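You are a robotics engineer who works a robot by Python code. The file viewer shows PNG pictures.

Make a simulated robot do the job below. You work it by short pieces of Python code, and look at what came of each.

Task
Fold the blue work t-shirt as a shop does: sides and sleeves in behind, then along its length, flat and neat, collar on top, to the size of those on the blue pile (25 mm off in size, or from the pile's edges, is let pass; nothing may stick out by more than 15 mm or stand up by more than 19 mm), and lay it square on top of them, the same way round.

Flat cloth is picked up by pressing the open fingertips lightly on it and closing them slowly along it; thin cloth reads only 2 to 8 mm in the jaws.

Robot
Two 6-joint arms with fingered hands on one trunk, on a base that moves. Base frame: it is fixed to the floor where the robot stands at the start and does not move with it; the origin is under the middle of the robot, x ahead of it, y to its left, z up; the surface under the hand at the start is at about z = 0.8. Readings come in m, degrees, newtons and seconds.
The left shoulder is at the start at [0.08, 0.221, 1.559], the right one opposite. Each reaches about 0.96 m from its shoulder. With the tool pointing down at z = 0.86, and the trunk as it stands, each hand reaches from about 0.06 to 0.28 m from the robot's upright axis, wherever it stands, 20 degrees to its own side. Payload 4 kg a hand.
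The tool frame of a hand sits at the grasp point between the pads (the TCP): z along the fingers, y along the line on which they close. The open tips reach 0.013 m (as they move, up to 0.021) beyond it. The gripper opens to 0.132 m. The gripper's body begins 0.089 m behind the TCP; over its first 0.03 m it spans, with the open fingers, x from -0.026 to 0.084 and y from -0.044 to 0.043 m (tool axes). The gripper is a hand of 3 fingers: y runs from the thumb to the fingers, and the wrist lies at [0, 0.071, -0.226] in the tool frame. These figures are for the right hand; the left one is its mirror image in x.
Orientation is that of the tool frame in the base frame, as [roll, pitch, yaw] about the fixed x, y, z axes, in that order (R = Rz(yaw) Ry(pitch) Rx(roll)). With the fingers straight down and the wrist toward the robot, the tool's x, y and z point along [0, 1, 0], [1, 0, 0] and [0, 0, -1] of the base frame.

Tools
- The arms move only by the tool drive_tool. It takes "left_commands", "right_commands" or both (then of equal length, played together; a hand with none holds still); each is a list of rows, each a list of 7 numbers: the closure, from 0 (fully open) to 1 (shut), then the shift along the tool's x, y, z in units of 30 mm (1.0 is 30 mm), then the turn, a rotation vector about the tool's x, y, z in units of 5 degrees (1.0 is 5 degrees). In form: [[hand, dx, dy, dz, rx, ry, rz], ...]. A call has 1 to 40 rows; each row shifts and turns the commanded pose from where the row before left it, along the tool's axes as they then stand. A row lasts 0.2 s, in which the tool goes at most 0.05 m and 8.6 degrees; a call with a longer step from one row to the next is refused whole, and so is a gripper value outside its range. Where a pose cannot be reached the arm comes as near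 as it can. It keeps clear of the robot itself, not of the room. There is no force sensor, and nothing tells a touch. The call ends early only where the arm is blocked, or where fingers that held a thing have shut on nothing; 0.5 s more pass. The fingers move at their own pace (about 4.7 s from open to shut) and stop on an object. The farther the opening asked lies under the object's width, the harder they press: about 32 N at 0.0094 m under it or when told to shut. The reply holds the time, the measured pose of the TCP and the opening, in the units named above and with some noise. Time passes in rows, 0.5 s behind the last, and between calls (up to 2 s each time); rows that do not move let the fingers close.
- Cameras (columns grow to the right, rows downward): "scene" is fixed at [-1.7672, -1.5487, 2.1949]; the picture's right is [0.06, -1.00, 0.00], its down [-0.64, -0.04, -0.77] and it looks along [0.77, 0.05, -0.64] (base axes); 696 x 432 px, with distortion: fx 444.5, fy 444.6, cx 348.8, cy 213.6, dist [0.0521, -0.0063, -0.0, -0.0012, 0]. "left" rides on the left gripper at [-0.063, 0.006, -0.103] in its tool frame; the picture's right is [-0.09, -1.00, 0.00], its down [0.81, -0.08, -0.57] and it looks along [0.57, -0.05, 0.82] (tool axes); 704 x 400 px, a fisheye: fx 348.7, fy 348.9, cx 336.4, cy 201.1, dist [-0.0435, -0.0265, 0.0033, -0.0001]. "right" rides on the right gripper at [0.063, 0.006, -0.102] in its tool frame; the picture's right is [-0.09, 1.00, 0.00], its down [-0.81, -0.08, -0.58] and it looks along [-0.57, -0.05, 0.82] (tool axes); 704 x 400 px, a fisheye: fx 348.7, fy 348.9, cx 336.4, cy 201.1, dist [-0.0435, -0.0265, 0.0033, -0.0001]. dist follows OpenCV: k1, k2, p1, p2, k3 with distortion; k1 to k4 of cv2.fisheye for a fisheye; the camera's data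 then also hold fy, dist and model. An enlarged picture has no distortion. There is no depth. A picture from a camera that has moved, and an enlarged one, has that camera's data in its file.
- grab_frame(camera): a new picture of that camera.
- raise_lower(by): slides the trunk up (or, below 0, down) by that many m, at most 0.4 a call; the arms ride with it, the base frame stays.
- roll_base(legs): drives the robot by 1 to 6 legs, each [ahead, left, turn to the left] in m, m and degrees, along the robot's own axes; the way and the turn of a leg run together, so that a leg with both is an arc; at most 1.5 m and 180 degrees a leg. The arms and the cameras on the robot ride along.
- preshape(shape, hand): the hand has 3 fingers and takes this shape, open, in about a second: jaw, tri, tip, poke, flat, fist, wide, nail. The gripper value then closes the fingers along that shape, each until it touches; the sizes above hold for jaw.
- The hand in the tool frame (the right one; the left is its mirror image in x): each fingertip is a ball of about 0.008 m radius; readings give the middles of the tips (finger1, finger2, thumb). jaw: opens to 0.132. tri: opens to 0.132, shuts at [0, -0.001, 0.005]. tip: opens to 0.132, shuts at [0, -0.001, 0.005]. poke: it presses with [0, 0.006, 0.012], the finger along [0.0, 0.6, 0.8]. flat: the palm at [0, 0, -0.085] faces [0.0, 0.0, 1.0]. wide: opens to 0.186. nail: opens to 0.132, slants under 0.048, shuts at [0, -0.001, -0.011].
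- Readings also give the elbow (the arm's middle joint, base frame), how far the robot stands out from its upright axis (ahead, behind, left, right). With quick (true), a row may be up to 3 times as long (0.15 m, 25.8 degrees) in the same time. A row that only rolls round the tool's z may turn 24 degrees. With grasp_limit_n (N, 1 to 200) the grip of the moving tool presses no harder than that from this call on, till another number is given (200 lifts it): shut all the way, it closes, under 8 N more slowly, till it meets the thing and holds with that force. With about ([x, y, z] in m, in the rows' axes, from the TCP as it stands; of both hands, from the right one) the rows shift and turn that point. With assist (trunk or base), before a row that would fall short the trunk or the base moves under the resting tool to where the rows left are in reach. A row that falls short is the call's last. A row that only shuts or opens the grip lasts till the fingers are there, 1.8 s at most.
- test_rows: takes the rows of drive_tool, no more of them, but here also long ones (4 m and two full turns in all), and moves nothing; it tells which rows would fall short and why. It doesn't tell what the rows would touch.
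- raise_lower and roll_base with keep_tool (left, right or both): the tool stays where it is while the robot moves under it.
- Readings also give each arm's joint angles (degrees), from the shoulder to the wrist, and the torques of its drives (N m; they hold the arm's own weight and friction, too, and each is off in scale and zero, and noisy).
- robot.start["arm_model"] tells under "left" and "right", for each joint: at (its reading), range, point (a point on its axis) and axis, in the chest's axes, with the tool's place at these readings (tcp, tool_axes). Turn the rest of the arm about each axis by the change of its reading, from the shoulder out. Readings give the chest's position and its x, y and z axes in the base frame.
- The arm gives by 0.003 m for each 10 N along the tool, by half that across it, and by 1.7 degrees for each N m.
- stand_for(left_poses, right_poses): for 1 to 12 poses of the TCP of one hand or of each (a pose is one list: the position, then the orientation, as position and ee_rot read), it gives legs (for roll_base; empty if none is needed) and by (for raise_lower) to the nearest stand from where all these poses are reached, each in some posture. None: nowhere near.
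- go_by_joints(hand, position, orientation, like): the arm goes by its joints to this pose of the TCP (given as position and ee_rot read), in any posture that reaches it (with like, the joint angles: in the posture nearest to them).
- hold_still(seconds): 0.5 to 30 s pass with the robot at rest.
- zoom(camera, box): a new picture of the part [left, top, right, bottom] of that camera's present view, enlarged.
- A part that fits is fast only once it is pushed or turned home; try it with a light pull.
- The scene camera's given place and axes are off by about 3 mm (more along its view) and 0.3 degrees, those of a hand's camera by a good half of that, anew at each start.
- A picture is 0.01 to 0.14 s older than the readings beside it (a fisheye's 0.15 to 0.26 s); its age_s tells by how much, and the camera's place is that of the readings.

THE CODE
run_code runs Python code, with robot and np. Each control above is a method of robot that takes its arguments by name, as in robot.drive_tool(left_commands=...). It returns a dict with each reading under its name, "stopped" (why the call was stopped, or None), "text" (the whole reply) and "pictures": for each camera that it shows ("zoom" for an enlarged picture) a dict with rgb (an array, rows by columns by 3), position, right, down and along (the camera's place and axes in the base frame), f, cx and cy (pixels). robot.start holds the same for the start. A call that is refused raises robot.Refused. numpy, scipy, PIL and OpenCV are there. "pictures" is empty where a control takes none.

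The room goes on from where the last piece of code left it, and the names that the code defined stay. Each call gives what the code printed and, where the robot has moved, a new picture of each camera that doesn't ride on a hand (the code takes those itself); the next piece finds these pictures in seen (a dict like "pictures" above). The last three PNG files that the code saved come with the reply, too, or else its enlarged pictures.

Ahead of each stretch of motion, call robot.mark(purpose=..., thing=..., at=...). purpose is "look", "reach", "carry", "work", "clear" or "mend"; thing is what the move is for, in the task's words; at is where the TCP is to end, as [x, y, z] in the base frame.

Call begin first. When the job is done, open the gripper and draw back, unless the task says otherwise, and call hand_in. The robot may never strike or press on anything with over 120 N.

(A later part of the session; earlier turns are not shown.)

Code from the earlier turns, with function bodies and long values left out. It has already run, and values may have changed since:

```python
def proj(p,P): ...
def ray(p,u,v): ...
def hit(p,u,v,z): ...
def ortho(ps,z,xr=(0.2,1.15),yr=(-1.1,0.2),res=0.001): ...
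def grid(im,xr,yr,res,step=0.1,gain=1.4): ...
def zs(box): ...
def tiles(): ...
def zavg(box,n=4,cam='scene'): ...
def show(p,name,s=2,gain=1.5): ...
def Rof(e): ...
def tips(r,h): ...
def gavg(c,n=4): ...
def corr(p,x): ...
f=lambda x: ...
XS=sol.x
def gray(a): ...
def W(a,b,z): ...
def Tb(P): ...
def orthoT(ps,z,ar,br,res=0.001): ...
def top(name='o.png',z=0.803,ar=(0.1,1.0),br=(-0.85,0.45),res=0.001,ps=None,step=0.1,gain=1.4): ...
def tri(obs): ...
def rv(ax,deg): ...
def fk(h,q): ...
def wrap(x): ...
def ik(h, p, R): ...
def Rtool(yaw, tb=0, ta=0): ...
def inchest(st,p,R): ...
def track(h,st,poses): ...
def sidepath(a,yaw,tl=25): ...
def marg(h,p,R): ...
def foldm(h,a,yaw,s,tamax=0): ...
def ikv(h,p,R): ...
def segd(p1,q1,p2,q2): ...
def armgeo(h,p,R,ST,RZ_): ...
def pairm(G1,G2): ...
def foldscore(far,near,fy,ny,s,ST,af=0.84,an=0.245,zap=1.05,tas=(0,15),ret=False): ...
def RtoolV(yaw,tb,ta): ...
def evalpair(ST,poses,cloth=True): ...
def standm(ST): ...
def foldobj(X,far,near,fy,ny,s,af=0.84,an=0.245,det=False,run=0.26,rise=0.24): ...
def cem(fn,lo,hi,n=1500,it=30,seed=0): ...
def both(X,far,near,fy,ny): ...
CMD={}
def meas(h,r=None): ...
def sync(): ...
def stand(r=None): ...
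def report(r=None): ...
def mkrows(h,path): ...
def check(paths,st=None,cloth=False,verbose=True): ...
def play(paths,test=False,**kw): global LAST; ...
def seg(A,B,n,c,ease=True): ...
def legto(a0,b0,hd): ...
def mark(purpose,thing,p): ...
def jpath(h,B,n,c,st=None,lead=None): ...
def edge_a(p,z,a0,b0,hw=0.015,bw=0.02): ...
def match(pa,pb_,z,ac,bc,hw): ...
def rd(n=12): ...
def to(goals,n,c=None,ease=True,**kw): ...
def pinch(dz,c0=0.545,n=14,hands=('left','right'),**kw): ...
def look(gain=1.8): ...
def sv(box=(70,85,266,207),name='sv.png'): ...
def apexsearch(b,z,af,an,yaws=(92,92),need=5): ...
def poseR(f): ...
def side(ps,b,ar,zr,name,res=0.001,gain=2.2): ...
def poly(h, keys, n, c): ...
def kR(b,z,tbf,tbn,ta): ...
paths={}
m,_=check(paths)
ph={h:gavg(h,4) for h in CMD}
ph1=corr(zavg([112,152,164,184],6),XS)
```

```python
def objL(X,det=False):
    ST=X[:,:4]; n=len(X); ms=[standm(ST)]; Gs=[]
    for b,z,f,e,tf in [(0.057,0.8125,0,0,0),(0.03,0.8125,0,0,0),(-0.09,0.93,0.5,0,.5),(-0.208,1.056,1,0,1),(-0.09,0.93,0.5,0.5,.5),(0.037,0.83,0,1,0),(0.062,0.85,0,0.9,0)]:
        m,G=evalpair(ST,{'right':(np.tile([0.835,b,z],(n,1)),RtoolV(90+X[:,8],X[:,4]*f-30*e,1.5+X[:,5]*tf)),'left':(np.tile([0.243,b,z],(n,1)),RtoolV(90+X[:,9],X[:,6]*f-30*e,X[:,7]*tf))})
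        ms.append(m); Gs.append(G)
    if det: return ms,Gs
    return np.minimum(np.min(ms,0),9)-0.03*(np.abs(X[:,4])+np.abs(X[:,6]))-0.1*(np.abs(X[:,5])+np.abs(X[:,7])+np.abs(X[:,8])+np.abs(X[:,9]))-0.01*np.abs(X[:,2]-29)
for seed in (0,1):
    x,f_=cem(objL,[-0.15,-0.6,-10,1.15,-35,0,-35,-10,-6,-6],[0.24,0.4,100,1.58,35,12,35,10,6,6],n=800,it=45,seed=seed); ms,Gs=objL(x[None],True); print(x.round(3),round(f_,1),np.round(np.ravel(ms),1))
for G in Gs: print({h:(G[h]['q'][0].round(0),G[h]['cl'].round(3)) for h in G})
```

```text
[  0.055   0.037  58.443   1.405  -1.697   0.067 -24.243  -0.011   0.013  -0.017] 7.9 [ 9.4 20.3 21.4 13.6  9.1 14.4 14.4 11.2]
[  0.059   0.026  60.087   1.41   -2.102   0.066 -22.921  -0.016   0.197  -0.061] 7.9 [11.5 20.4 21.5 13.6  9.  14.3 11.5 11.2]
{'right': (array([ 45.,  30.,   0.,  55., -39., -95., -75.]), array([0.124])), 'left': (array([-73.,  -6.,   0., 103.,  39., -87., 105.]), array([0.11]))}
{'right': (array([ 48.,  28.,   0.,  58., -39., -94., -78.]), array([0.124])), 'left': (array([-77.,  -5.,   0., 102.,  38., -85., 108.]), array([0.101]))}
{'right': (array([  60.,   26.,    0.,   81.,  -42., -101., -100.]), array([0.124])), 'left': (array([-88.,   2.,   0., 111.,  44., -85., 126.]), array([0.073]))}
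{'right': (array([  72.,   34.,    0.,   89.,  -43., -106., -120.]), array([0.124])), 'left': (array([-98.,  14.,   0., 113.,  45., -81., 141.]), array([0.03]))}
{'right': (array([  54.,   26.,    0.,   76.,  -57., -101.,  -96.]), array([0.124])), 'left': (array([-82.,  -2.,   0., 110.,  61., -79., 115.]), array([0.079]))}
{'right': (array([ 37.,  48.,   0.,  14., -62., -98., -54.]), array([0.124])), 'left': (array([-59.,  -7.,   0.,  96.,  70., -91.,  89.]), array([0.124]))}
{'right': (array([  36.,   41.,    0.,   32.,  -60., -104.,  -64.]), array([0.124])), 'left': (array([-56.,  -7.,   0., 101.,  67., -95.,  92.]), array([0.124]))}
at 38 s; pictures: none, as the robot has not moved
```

```python
stL=np.array([0.056,0.033,59,1.407])
def carry(pose,s_from,s_to):
    Rz=rv([0,0,1],s_to[2]-s_from[2]); return Rz@(np.array(pose[0])-s_from[[0,1,3]])+s_to[[0,1,3]], Rz@pose[1]
goal={'right':([0.83,0.057,0.857],Rtool(90,0,1.5)),'left':([0.245,0.053,0.857],Rtool(90))}
s0=stand(); pre={h:carry(goal[h],stL,s0) for h in goal}; print(pre['right'][0],pre['left'][0])
cO=1-0.056/0.132
paths={h:seg(CMD[h],pre[h],9,cO) for h in pre}; m,_=check(paths); r=play(paths,test=True)
mark('reach','blue work t-shirt',[0.83,0.057,0.857])
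if m.min()>3 and 'every row' in r['text']:
    play(paths)
    s0=stand(); LAST=robot.roll_base(legs=[legto(*stL[:3])]); s1=stand()
    for h in CMD: CMD[h]=carry(CMD[h],s0,s1)
    report(); pmid={h:gavg(h,3) for h in CMD}
    dz=float(stL[3]-s1[3]); LAST=robot.raise_lower(by=dz)
    for h in CMD: CMD[h]=(CMD[h][0]+[0,0,dz],CMD[h][1])
    report()
    ph={h:gavg(h,4) for h in CMD}
    top('o2.png',z=0.805,ar=(0.15,0.42),br=(-0.28,0.26),res=0.0005,ps=[ph['left']],step=0.05,gain=2)
    top('o3.png',z=0.805,ar=(0.7,0.95),br=(-0.28,0.26),res=0.0005,ps=[ph['right']],step=0.05,gain=1.6)
    sv()
```

```text
[ 0.76138711 -0.35386518  0.9191    ] [ 0.25276225 -0.06482928  0.9191    ]
margin [13. 15. 17. 20. 19. 17. 16. 14. 14.]
left jm [13. 15. 17. 20. 22. 25. 28. 25. 23.] 
  q_end [-74.  -5.   0. 109.  38. -92. 111.]
right jm [27. 25. 23. 21. 19. 17. 16. 14. 14.] 
  q_end [  44.   28.    0.   66.  -40. -101.  -81.]
every row is in reach
left fingertips at the last pose, as now bent (base frame): [[0.257, -0.115, 0.914], [0.24, -0.098, 0.914], [0.205, -0.15, 0.915]]
right fingertips at the last pose, as now bent (base frame): [[0.657, -0.508, 0.915], [0.674, -0.525, 0.915], [0.622, -0.56, 0.916]]
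t 40.1 stopped None stand [ 0.079  0.012 29.     1.469]
left [ 0.252  -0.0659  0.9194] err mm [-0.7 -1.1  0.3] deg [-0.2 -0.1  0.1] open 0.0559 tipz [0.9147 0.9149 0.9149] q [-74.4, -5.1, 0.0, 110.3, 38.3, -91.8, 111.3] tq [-0.34, 8.02, -0.48, 5.64, 0.21, 0.27, -0.08]
right [ 0.7606 -0.3538  0.92  ] err mm [-0.8  0.   0.9] deg [-0.1  0.2  0.1] open 0.0559 tipz [0.9147 0.9147 0.9163] q [44.1, 27.6, 0.0, 67.5, -40.0, -102.2, -80.9] tq [-0.03, 17.28, 0.31, 5.73, -0.71, -0.29, 0.12]
t 42.2 stopped None stand [ 0.059  0.033 58.8    1.469]
left [0.2443 0.0505 0.9198] err mm [-3.5 -2.2  0.7] deg [-0.  -0.1  0.4] open 0.0559 tipz [0.9151 0.9154 0.9152] q [-74.4, -5.1, 0.0, 110.4, 38.2, -91.9, 111.5] tq [-0.04, 6.83, -0.58, 6.12, 0.15, 0.23, -0.13]
right [0.8288 0.0555 0.9199] err mm [-4.1  0.8  0.8] deg [-0.2  0.1  0.3] open 0.0559 tipz [0.9146 0.9146 0.9162] q [44.1, 27.6, 0.0, 67.5, -40.1, -102.3, -81.0] tq [-0.28, 17.31, 1.1, 6.42, -0.53, -0.19, 0.03]
t 43.5 stopped None stand [ 0.059  0.033 58.8    1.407]
left [0.2439 0.0507 0.8584] err mm [-4.  -2.   1.4] deg [-0.1 -0.1  0.4] open 0.0559 tipz [0.8537 0.8539 0.8539] q [-74.4, -5.0, 0.0, 110.5, 38.2, -92.0, 111.6] tq [-0.17, 7.87, -0.86, 5.88, 0.13, 0.42, -0.14]
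right [0.8289 0.0556 0.8591] err mm [-4.   1.   2.1] deg [-0.2  0.   0.3] open 0.0559 tipz [0.8538 0.8538 0.8554] q [44.2, 27.6, 0.0, 67.7, -40.1, -102.4, -81.1] tq [-0.21, 17.59, 1.1, 6.16, -0.6, -0.13, 0.08]
at 44 s; pictures: scene, o2.png, o3.png, sv.png
```

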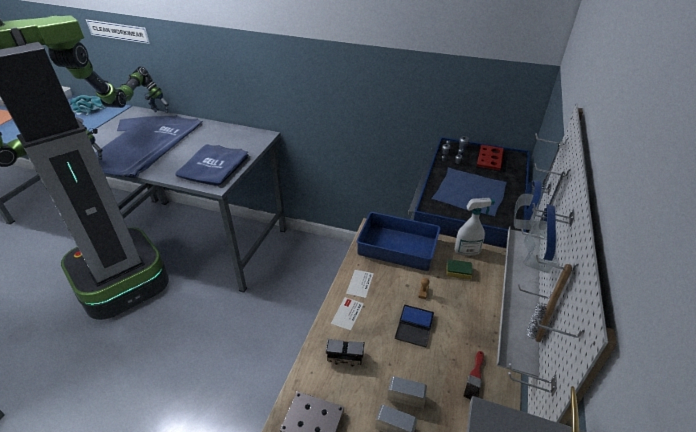

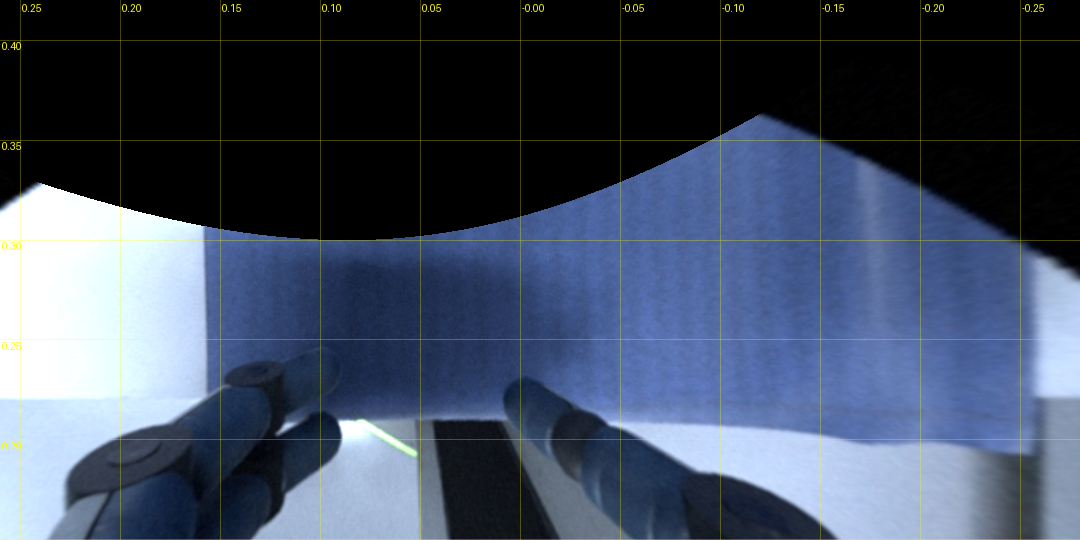

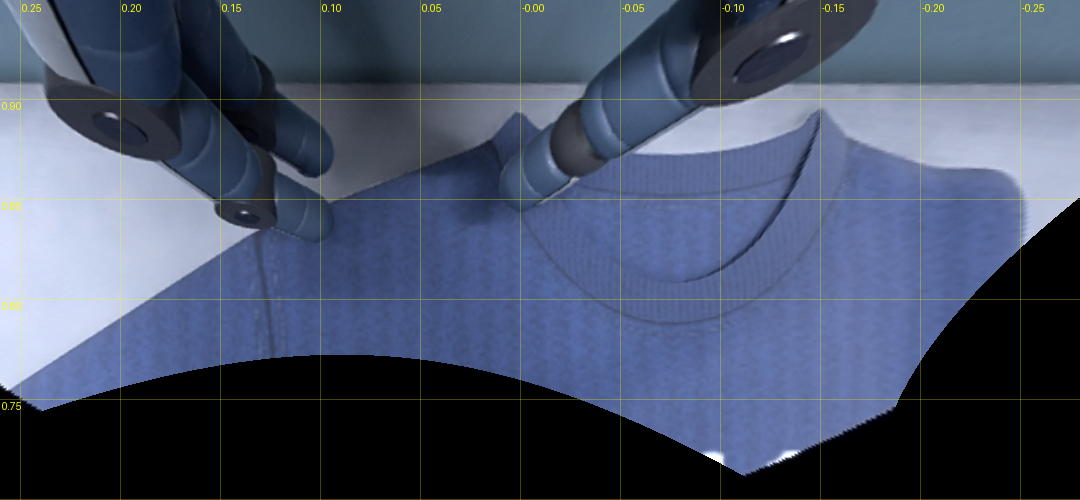

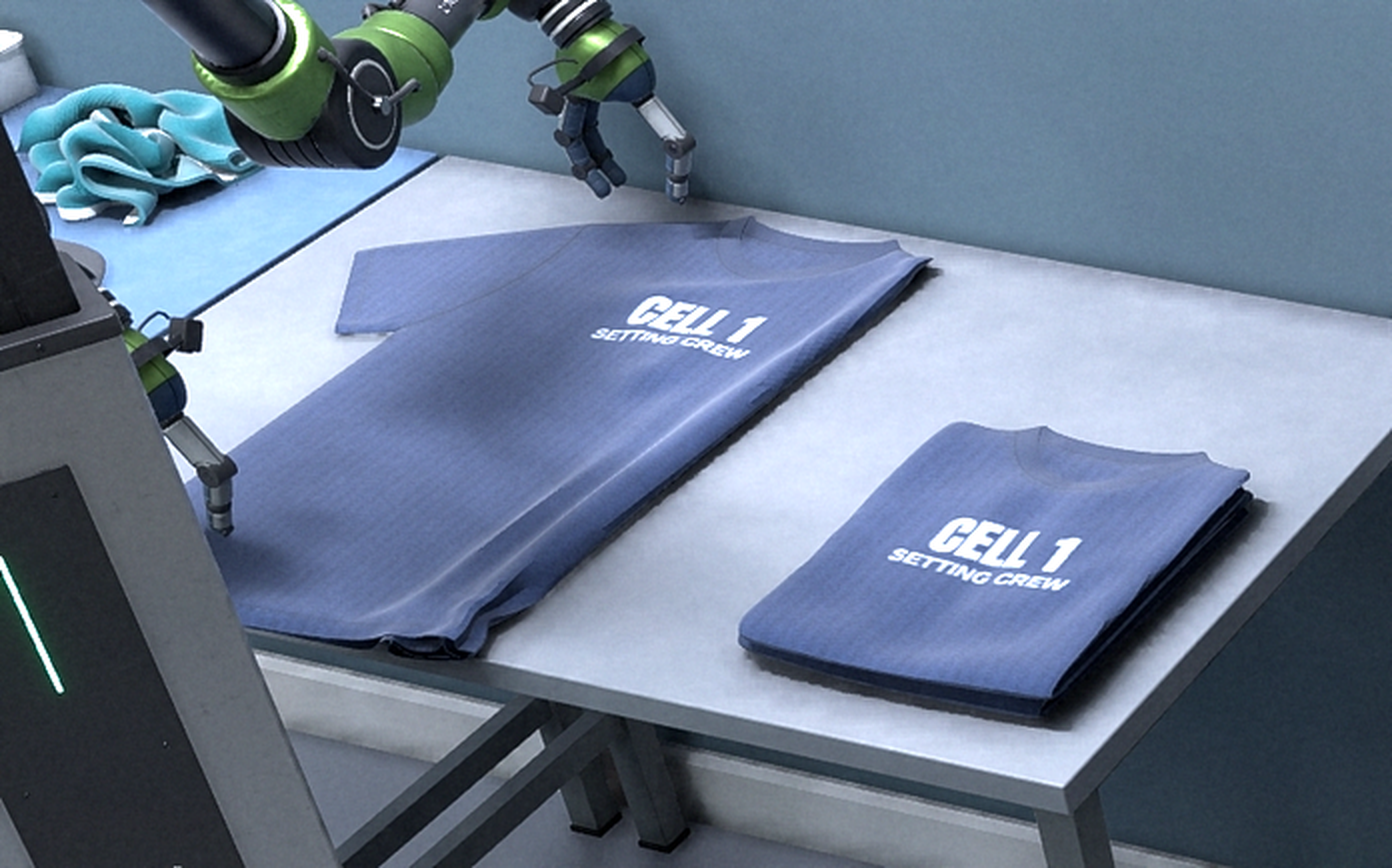

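```python
def sync():
    for h in ('left','right'):
        p,R=meas(h); CMD[h]=(p-[0,0,0.001],R)
sync()
mark('reach','blue work t-shirt',[0.831,0.057,0.8125])
g={'right':(np.array([0.831,0.057,0.8122]),Rtool(90,0,1.0)),'left':(np.array([0.246,0.054,0.8122]),Rtool(90))}
paths={}
for h in g:
    pa_=seg(CMD[h],(g[h][0]+[0,0,0.004],g[h][1]),6,cO)+[(g[h][0],g[h][1],cO)]*2
    n=14
    for i in range(n): pa_.append((g[h][0]+[0,-0.023*min(1,(i+1)/11.5),0],g[h][1],cO+(1-cO)*(i+1)/n))
    pa_+=[pa_[-1]]*2
    paths[h]=pa_
m,_=check(paths,verbose=False); print(m.min())
play(paths); look(); sv(); T2=top()
```

```text
13.728454534291316
t 48.7 stopped None stand [ 0.059  0.033 58.8    1.407]
left [0.2464 0.0308 0.8142] err mm [ 0.4 -0.2  2. ] deg [-0.1 -0.3  0.2] open 0.0079 tipz [0.8123 0.8102 0.8154] q [-77.4, -4.4, 0.0, 102.4, 37.7, -84.2, 109.2] tq [-0.48, 5.26, -0.68, 4.07, -0.03, 0.05, -0.05]
right [0.8301 0.0348 0.8139] err mm [-0.9  0.8  1.7] deg [ 0.1 -0.1  0.1] open 0.0134 tipz [0.811  0.8118 0.8143] q [46.5, 28.1, 0.0, 59.4, -39.2, -95.1, -78.1] tq [1.16, 15.69, 0.28, 4.79, -0.46, -0.14, 0.07]
at 49 s; pictures: scene, hands.png, sv.png, o.png
```

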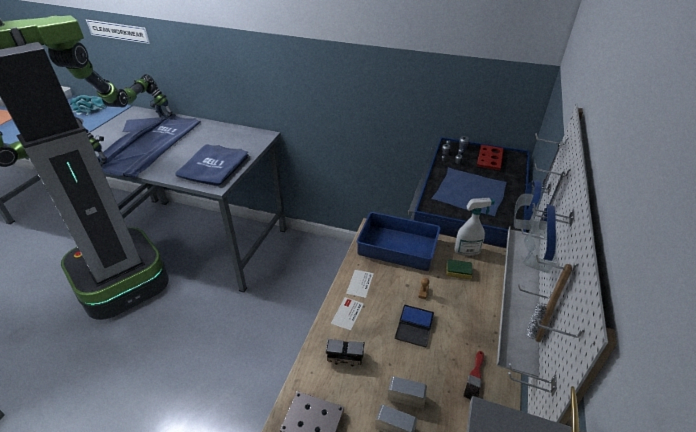

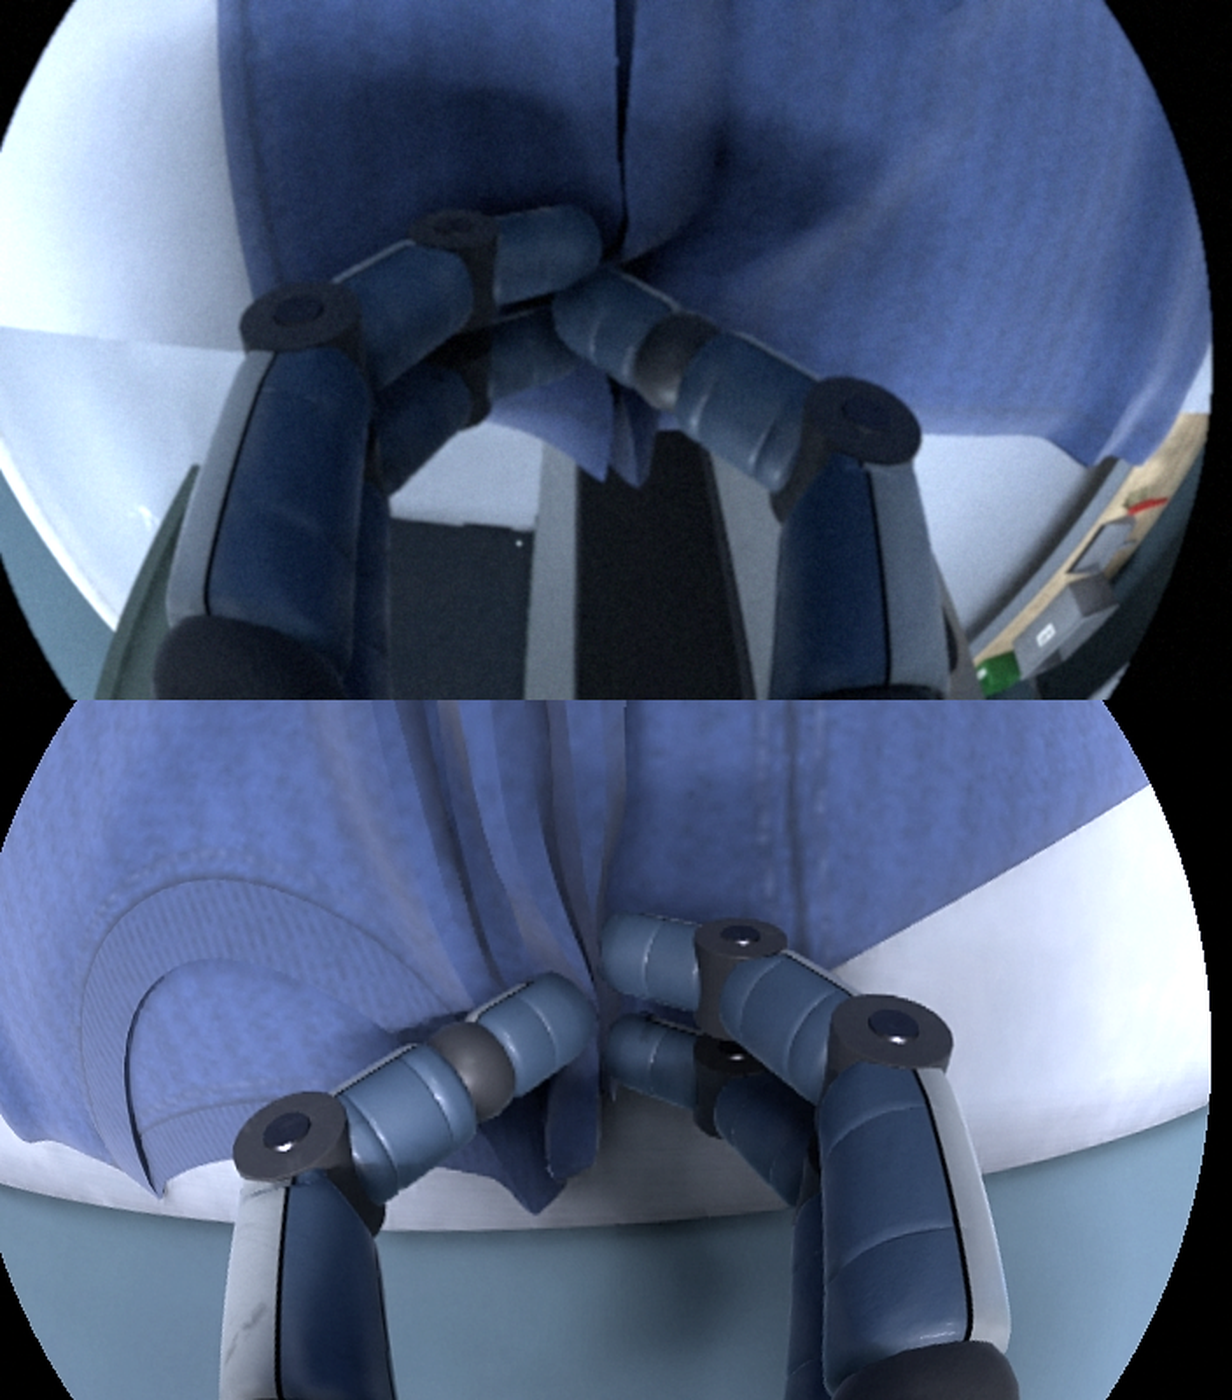

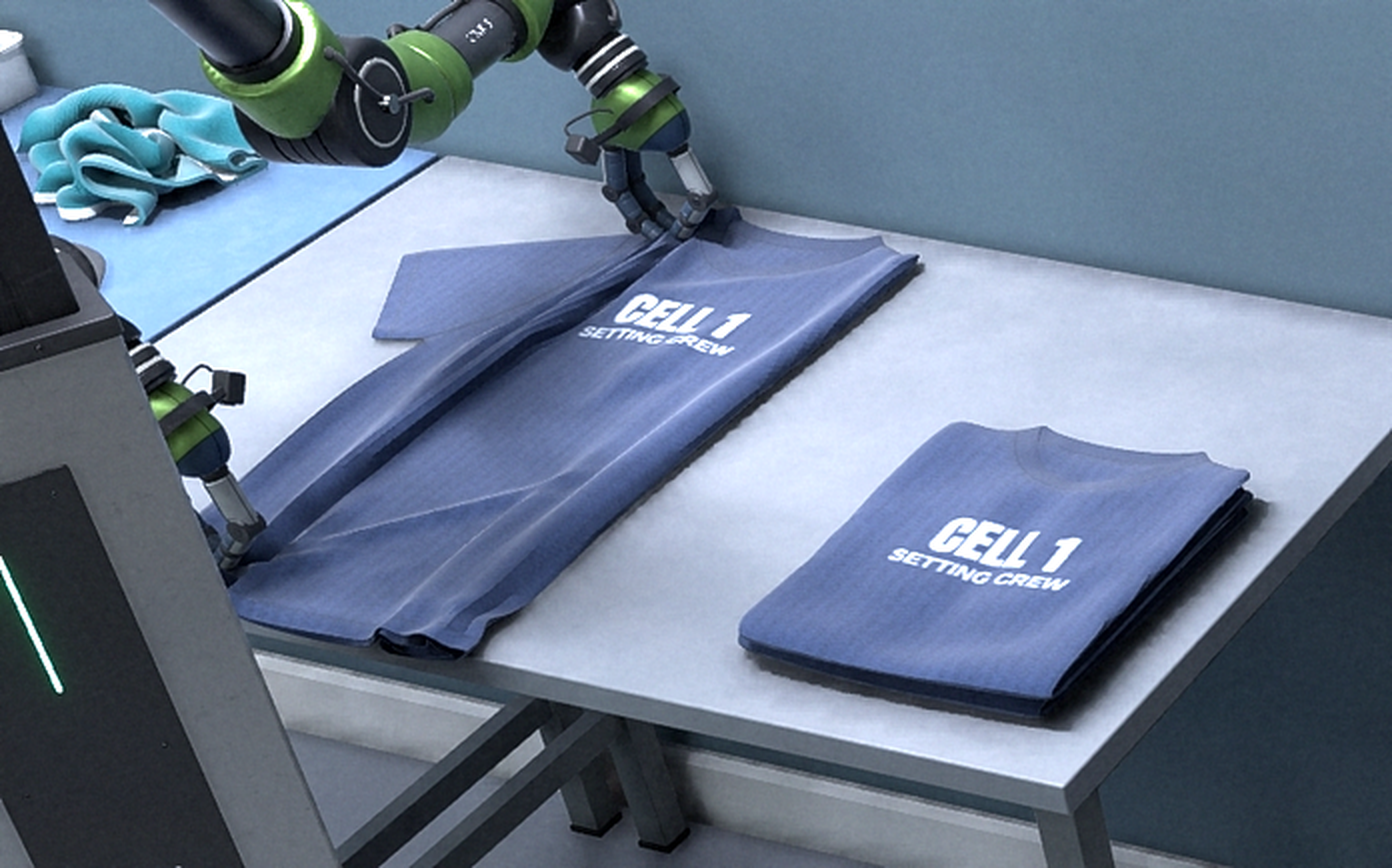

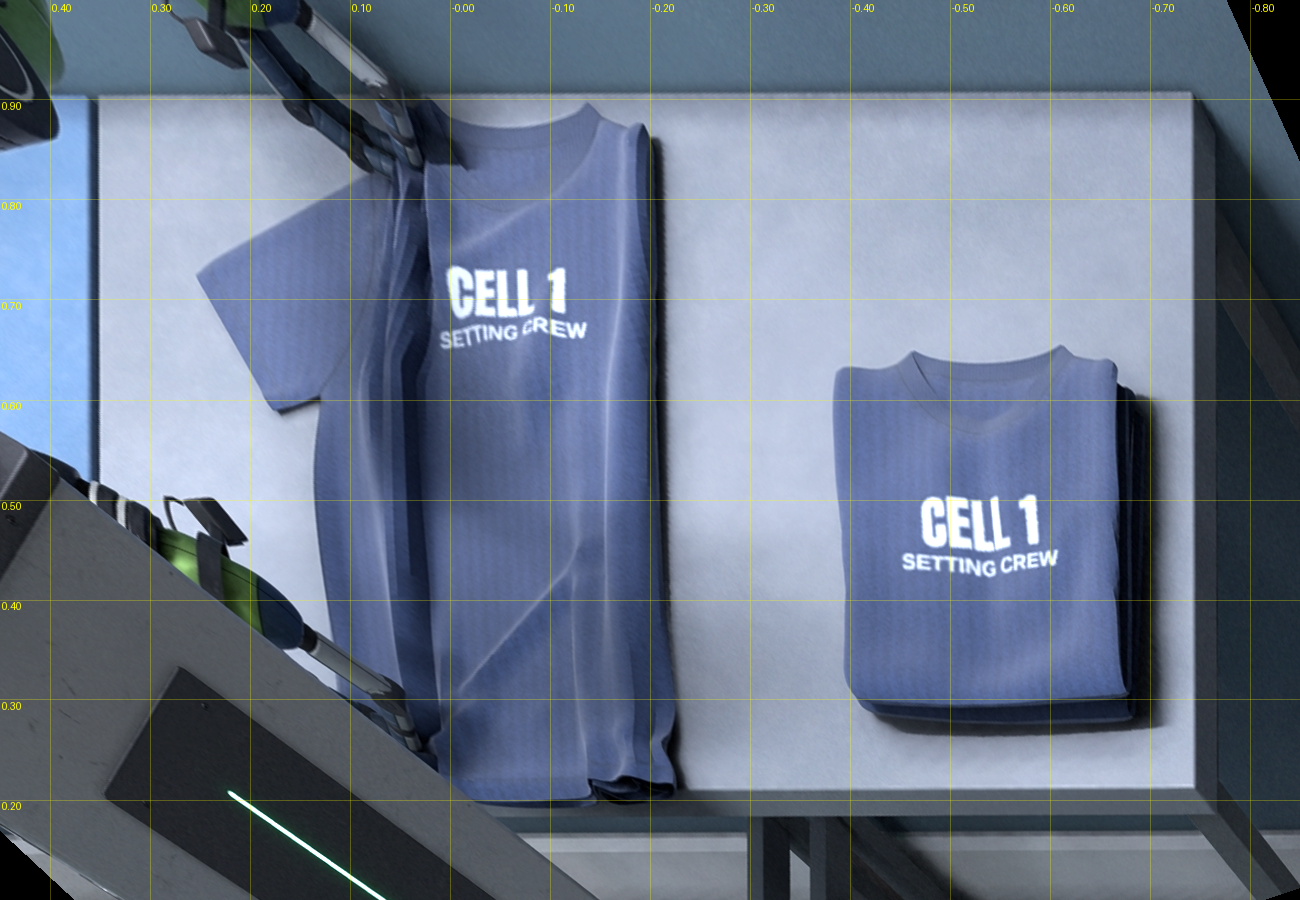

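```python
print(LAST['left_fingertips'],LAST['right_fingertips'])
show(zavg([220,60,480,300],6,'left'),'hl.png',1.5,3)
show(zavg([220,60,480,300],6,'right'),'hr.png',1.5,1.8)
show(zavg([84,140,136,182],6),'hem.png',2,2.4)
```

```text
[[-0.0121, 0.0063, 0.002], [0.0121, 0.0067, 0.0039], [0.0, -0.0029, -0.0012]] [[0.0124, 0.0099, 0.0027], [-0.0119, 0.0102, 0.0023], [0.0003, -0.0082, -0.0004]]
at 49 s; pictures: hl.png, hr.png, hem.png
```

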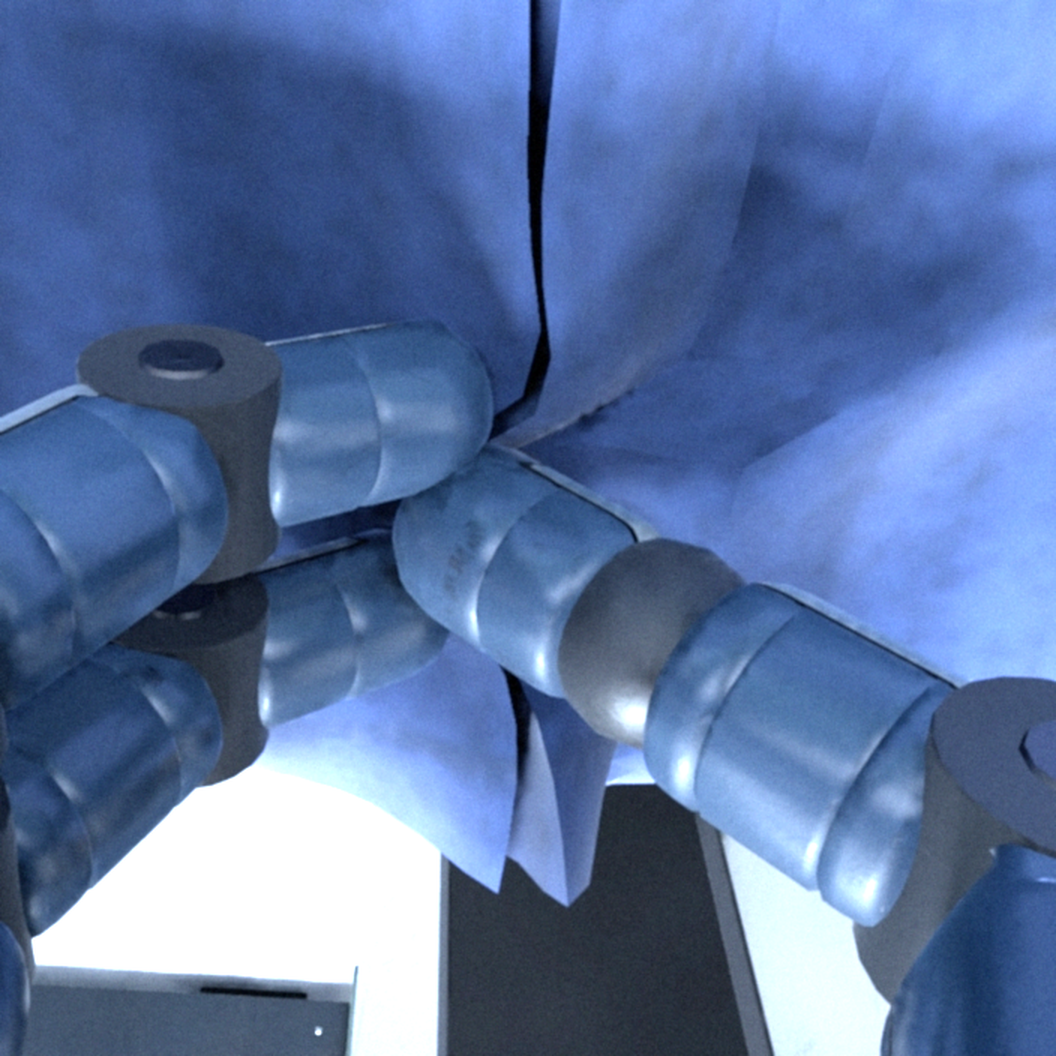

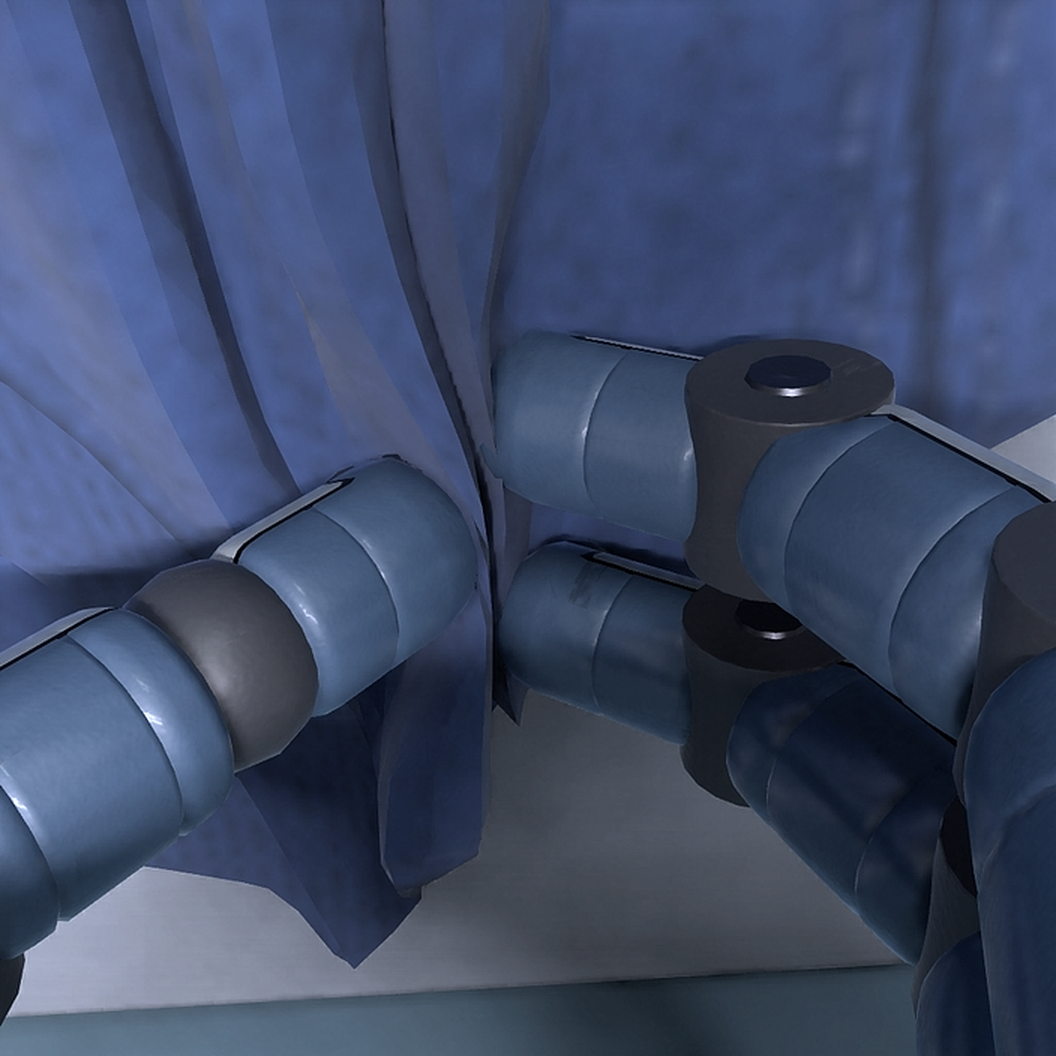

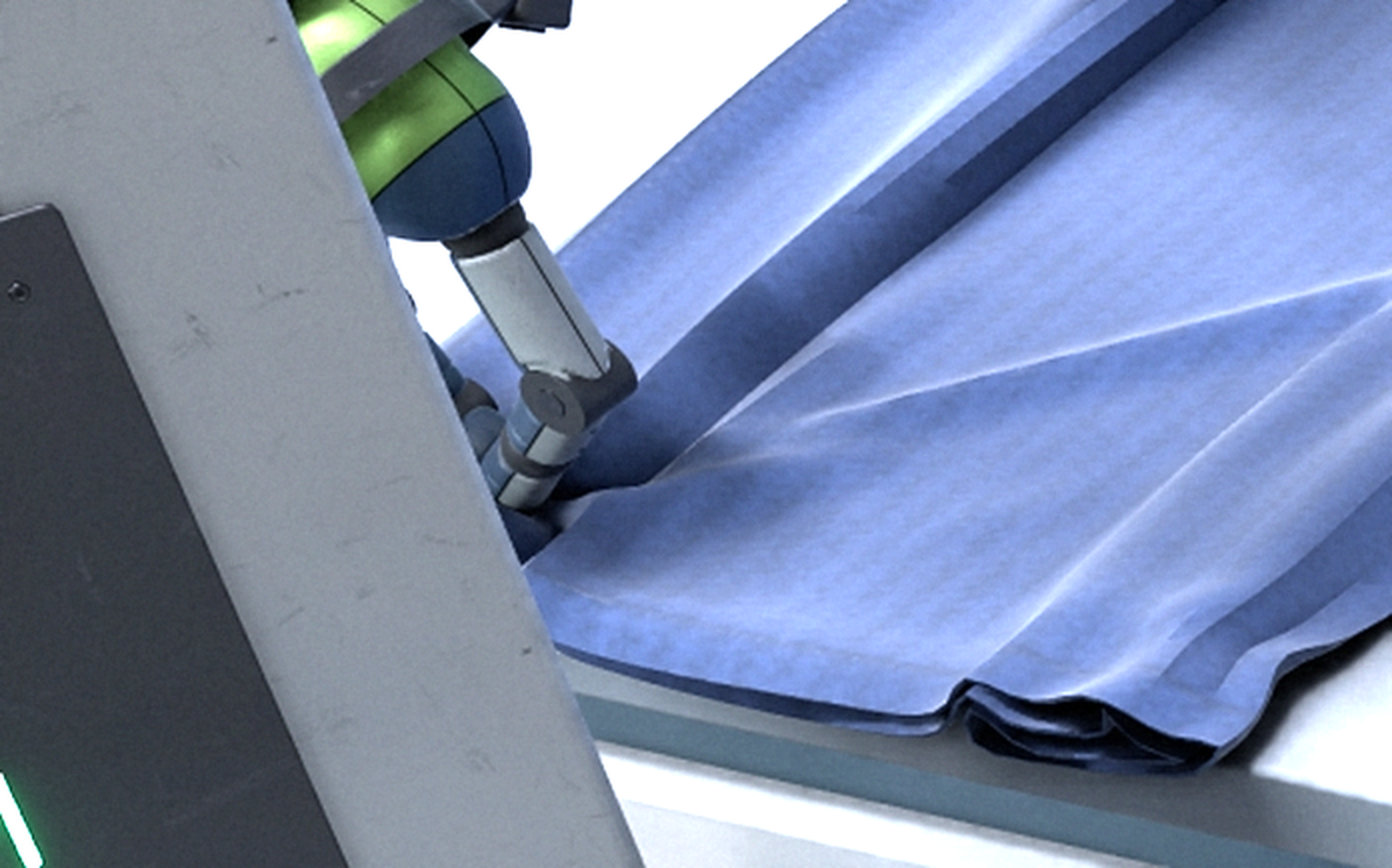

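```python
mark('mend','blue work t-shirt',[0.248,0.031,0.835])
c1=1-0.042/0.132
pL=CMD['left']; pR=CMD['right']
paths={'left':seg(pL,(pL[0]+[0.002,0,0.024],pL[1]),7,c1),'right':seg(pR,(pR[0]+[0,-0.008,0.016],pR[1]),7,1.0)}
play(paths); ph=look(2.2); sv(); show(zavg([84,140,136,182],6),'hem.png',2,2.4)
```

```text
t 50.6 stopped None stand [ 0.059  0.033 58.8    1.407]
left [0.2481 0.0312 0.8367] err mm [0.1 0.2 0.5] deg [-0.1 -0.1  0.2] open 0.0427 tipz [0.8305 0.8321 0.8317] q [-77.2, -4.0, 0.0, 105.8, 37.6, -87.3, 111.5] tq [-0.55, 8.47, -0.9, 6.29, 0.06, 0.25, -0.09]
right [0.8301 0.0259 0.8284] err mm [-0.9 -0.1  0.2] deg [0.1 0.  0.1] open 0.0134 tipz [0.8245 0.8247 0.8288] q [47.3, 27.3, 0.0, 63.2, -39.5, -96.9, -80.6] tq [-0.56, 17.76, 0.99, 5.86, -0.64, -0.24, 0.02]
at 51 s; pictures: scene, hands.png, sv.png, hem.png
```

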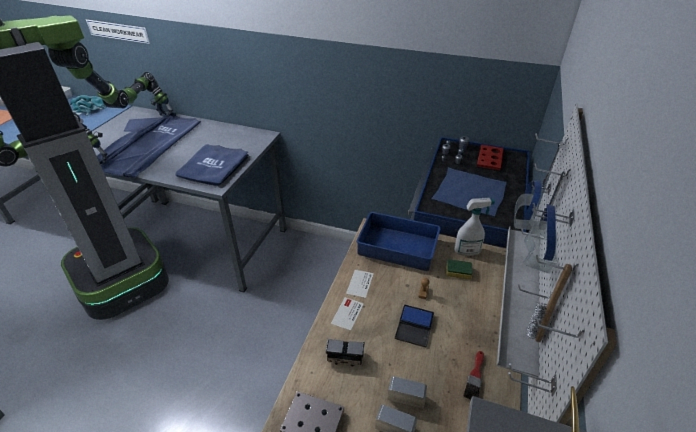

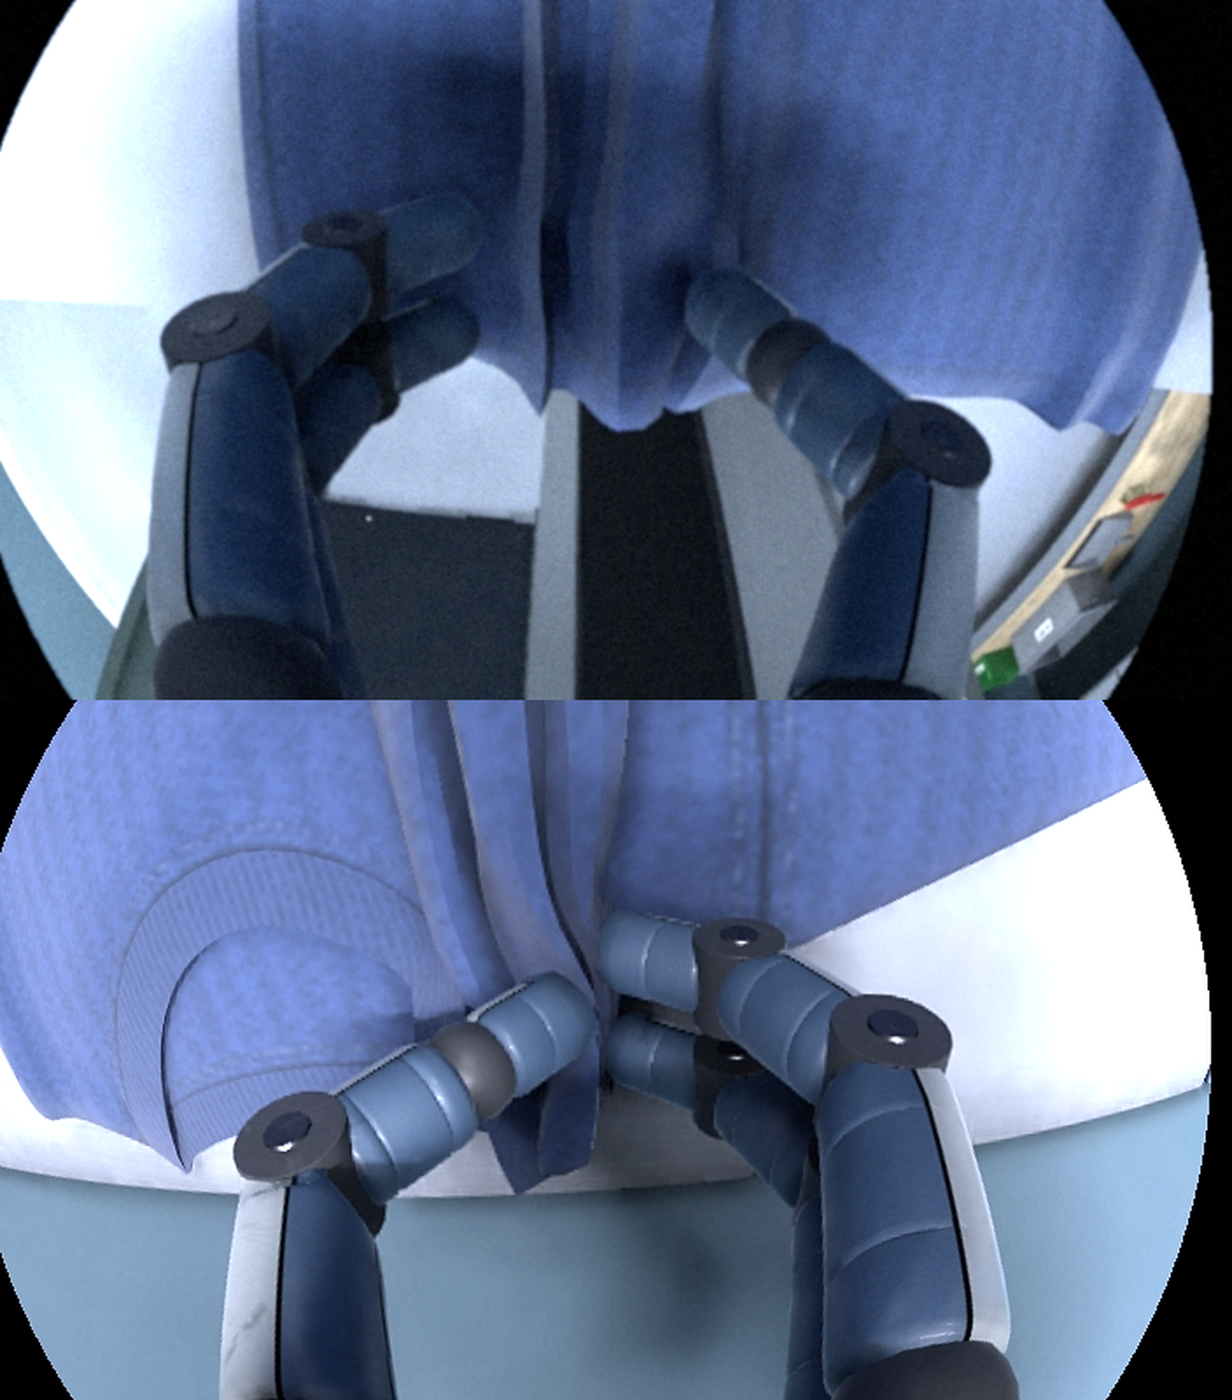

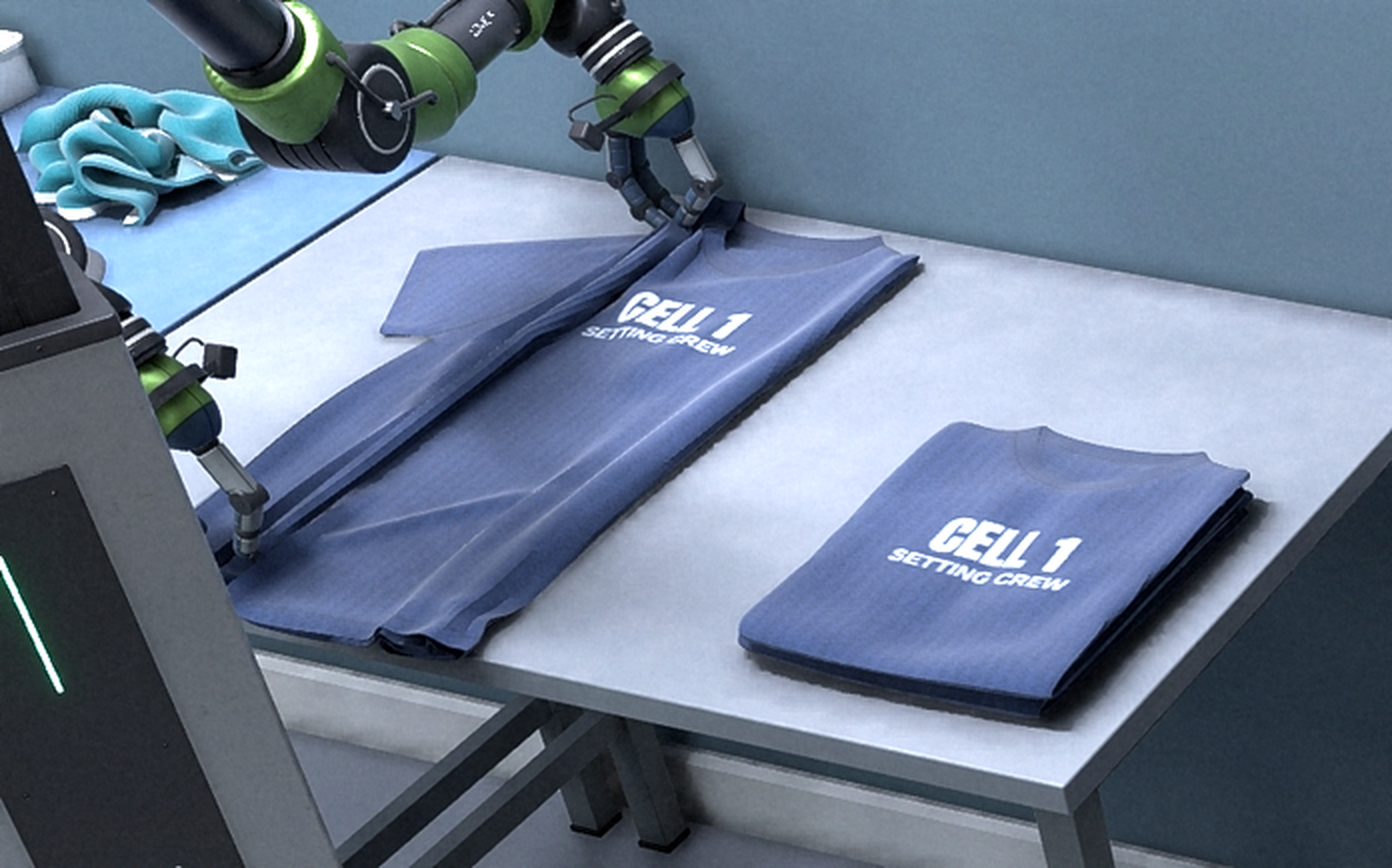

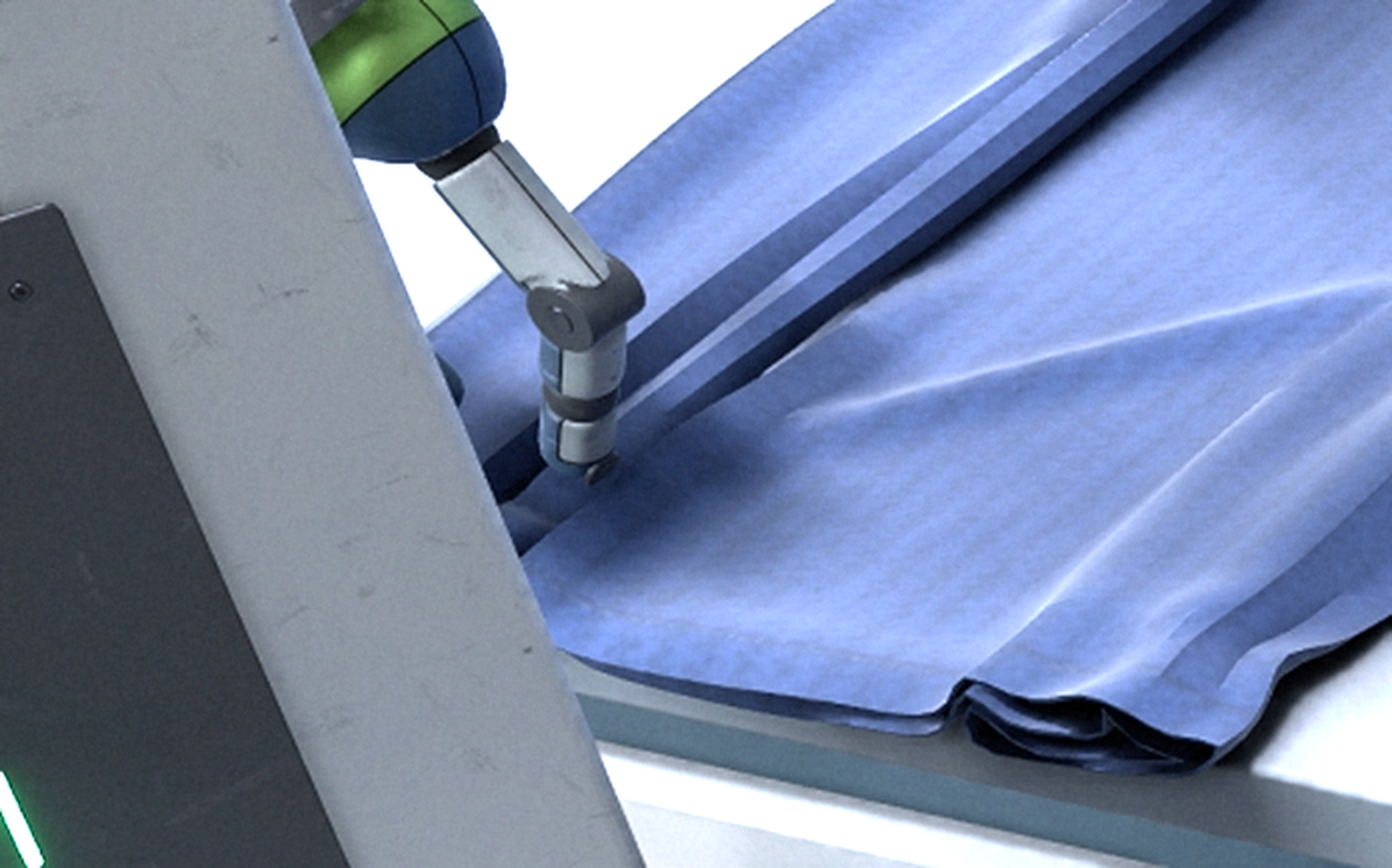

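```python
pz_=zavg([200,0,520,300],8,'left'); show(pz_,'hl.png',1.6,3.2)
top('o2.png',z=0.812,ar=(0.18,0.32),br=(-0.08,0.14),res=0.0002,ps=[gavg('left',8)],step=0.02,gain=3);
```

```text
at 51 s; pictures: hl.png, o2.png
```

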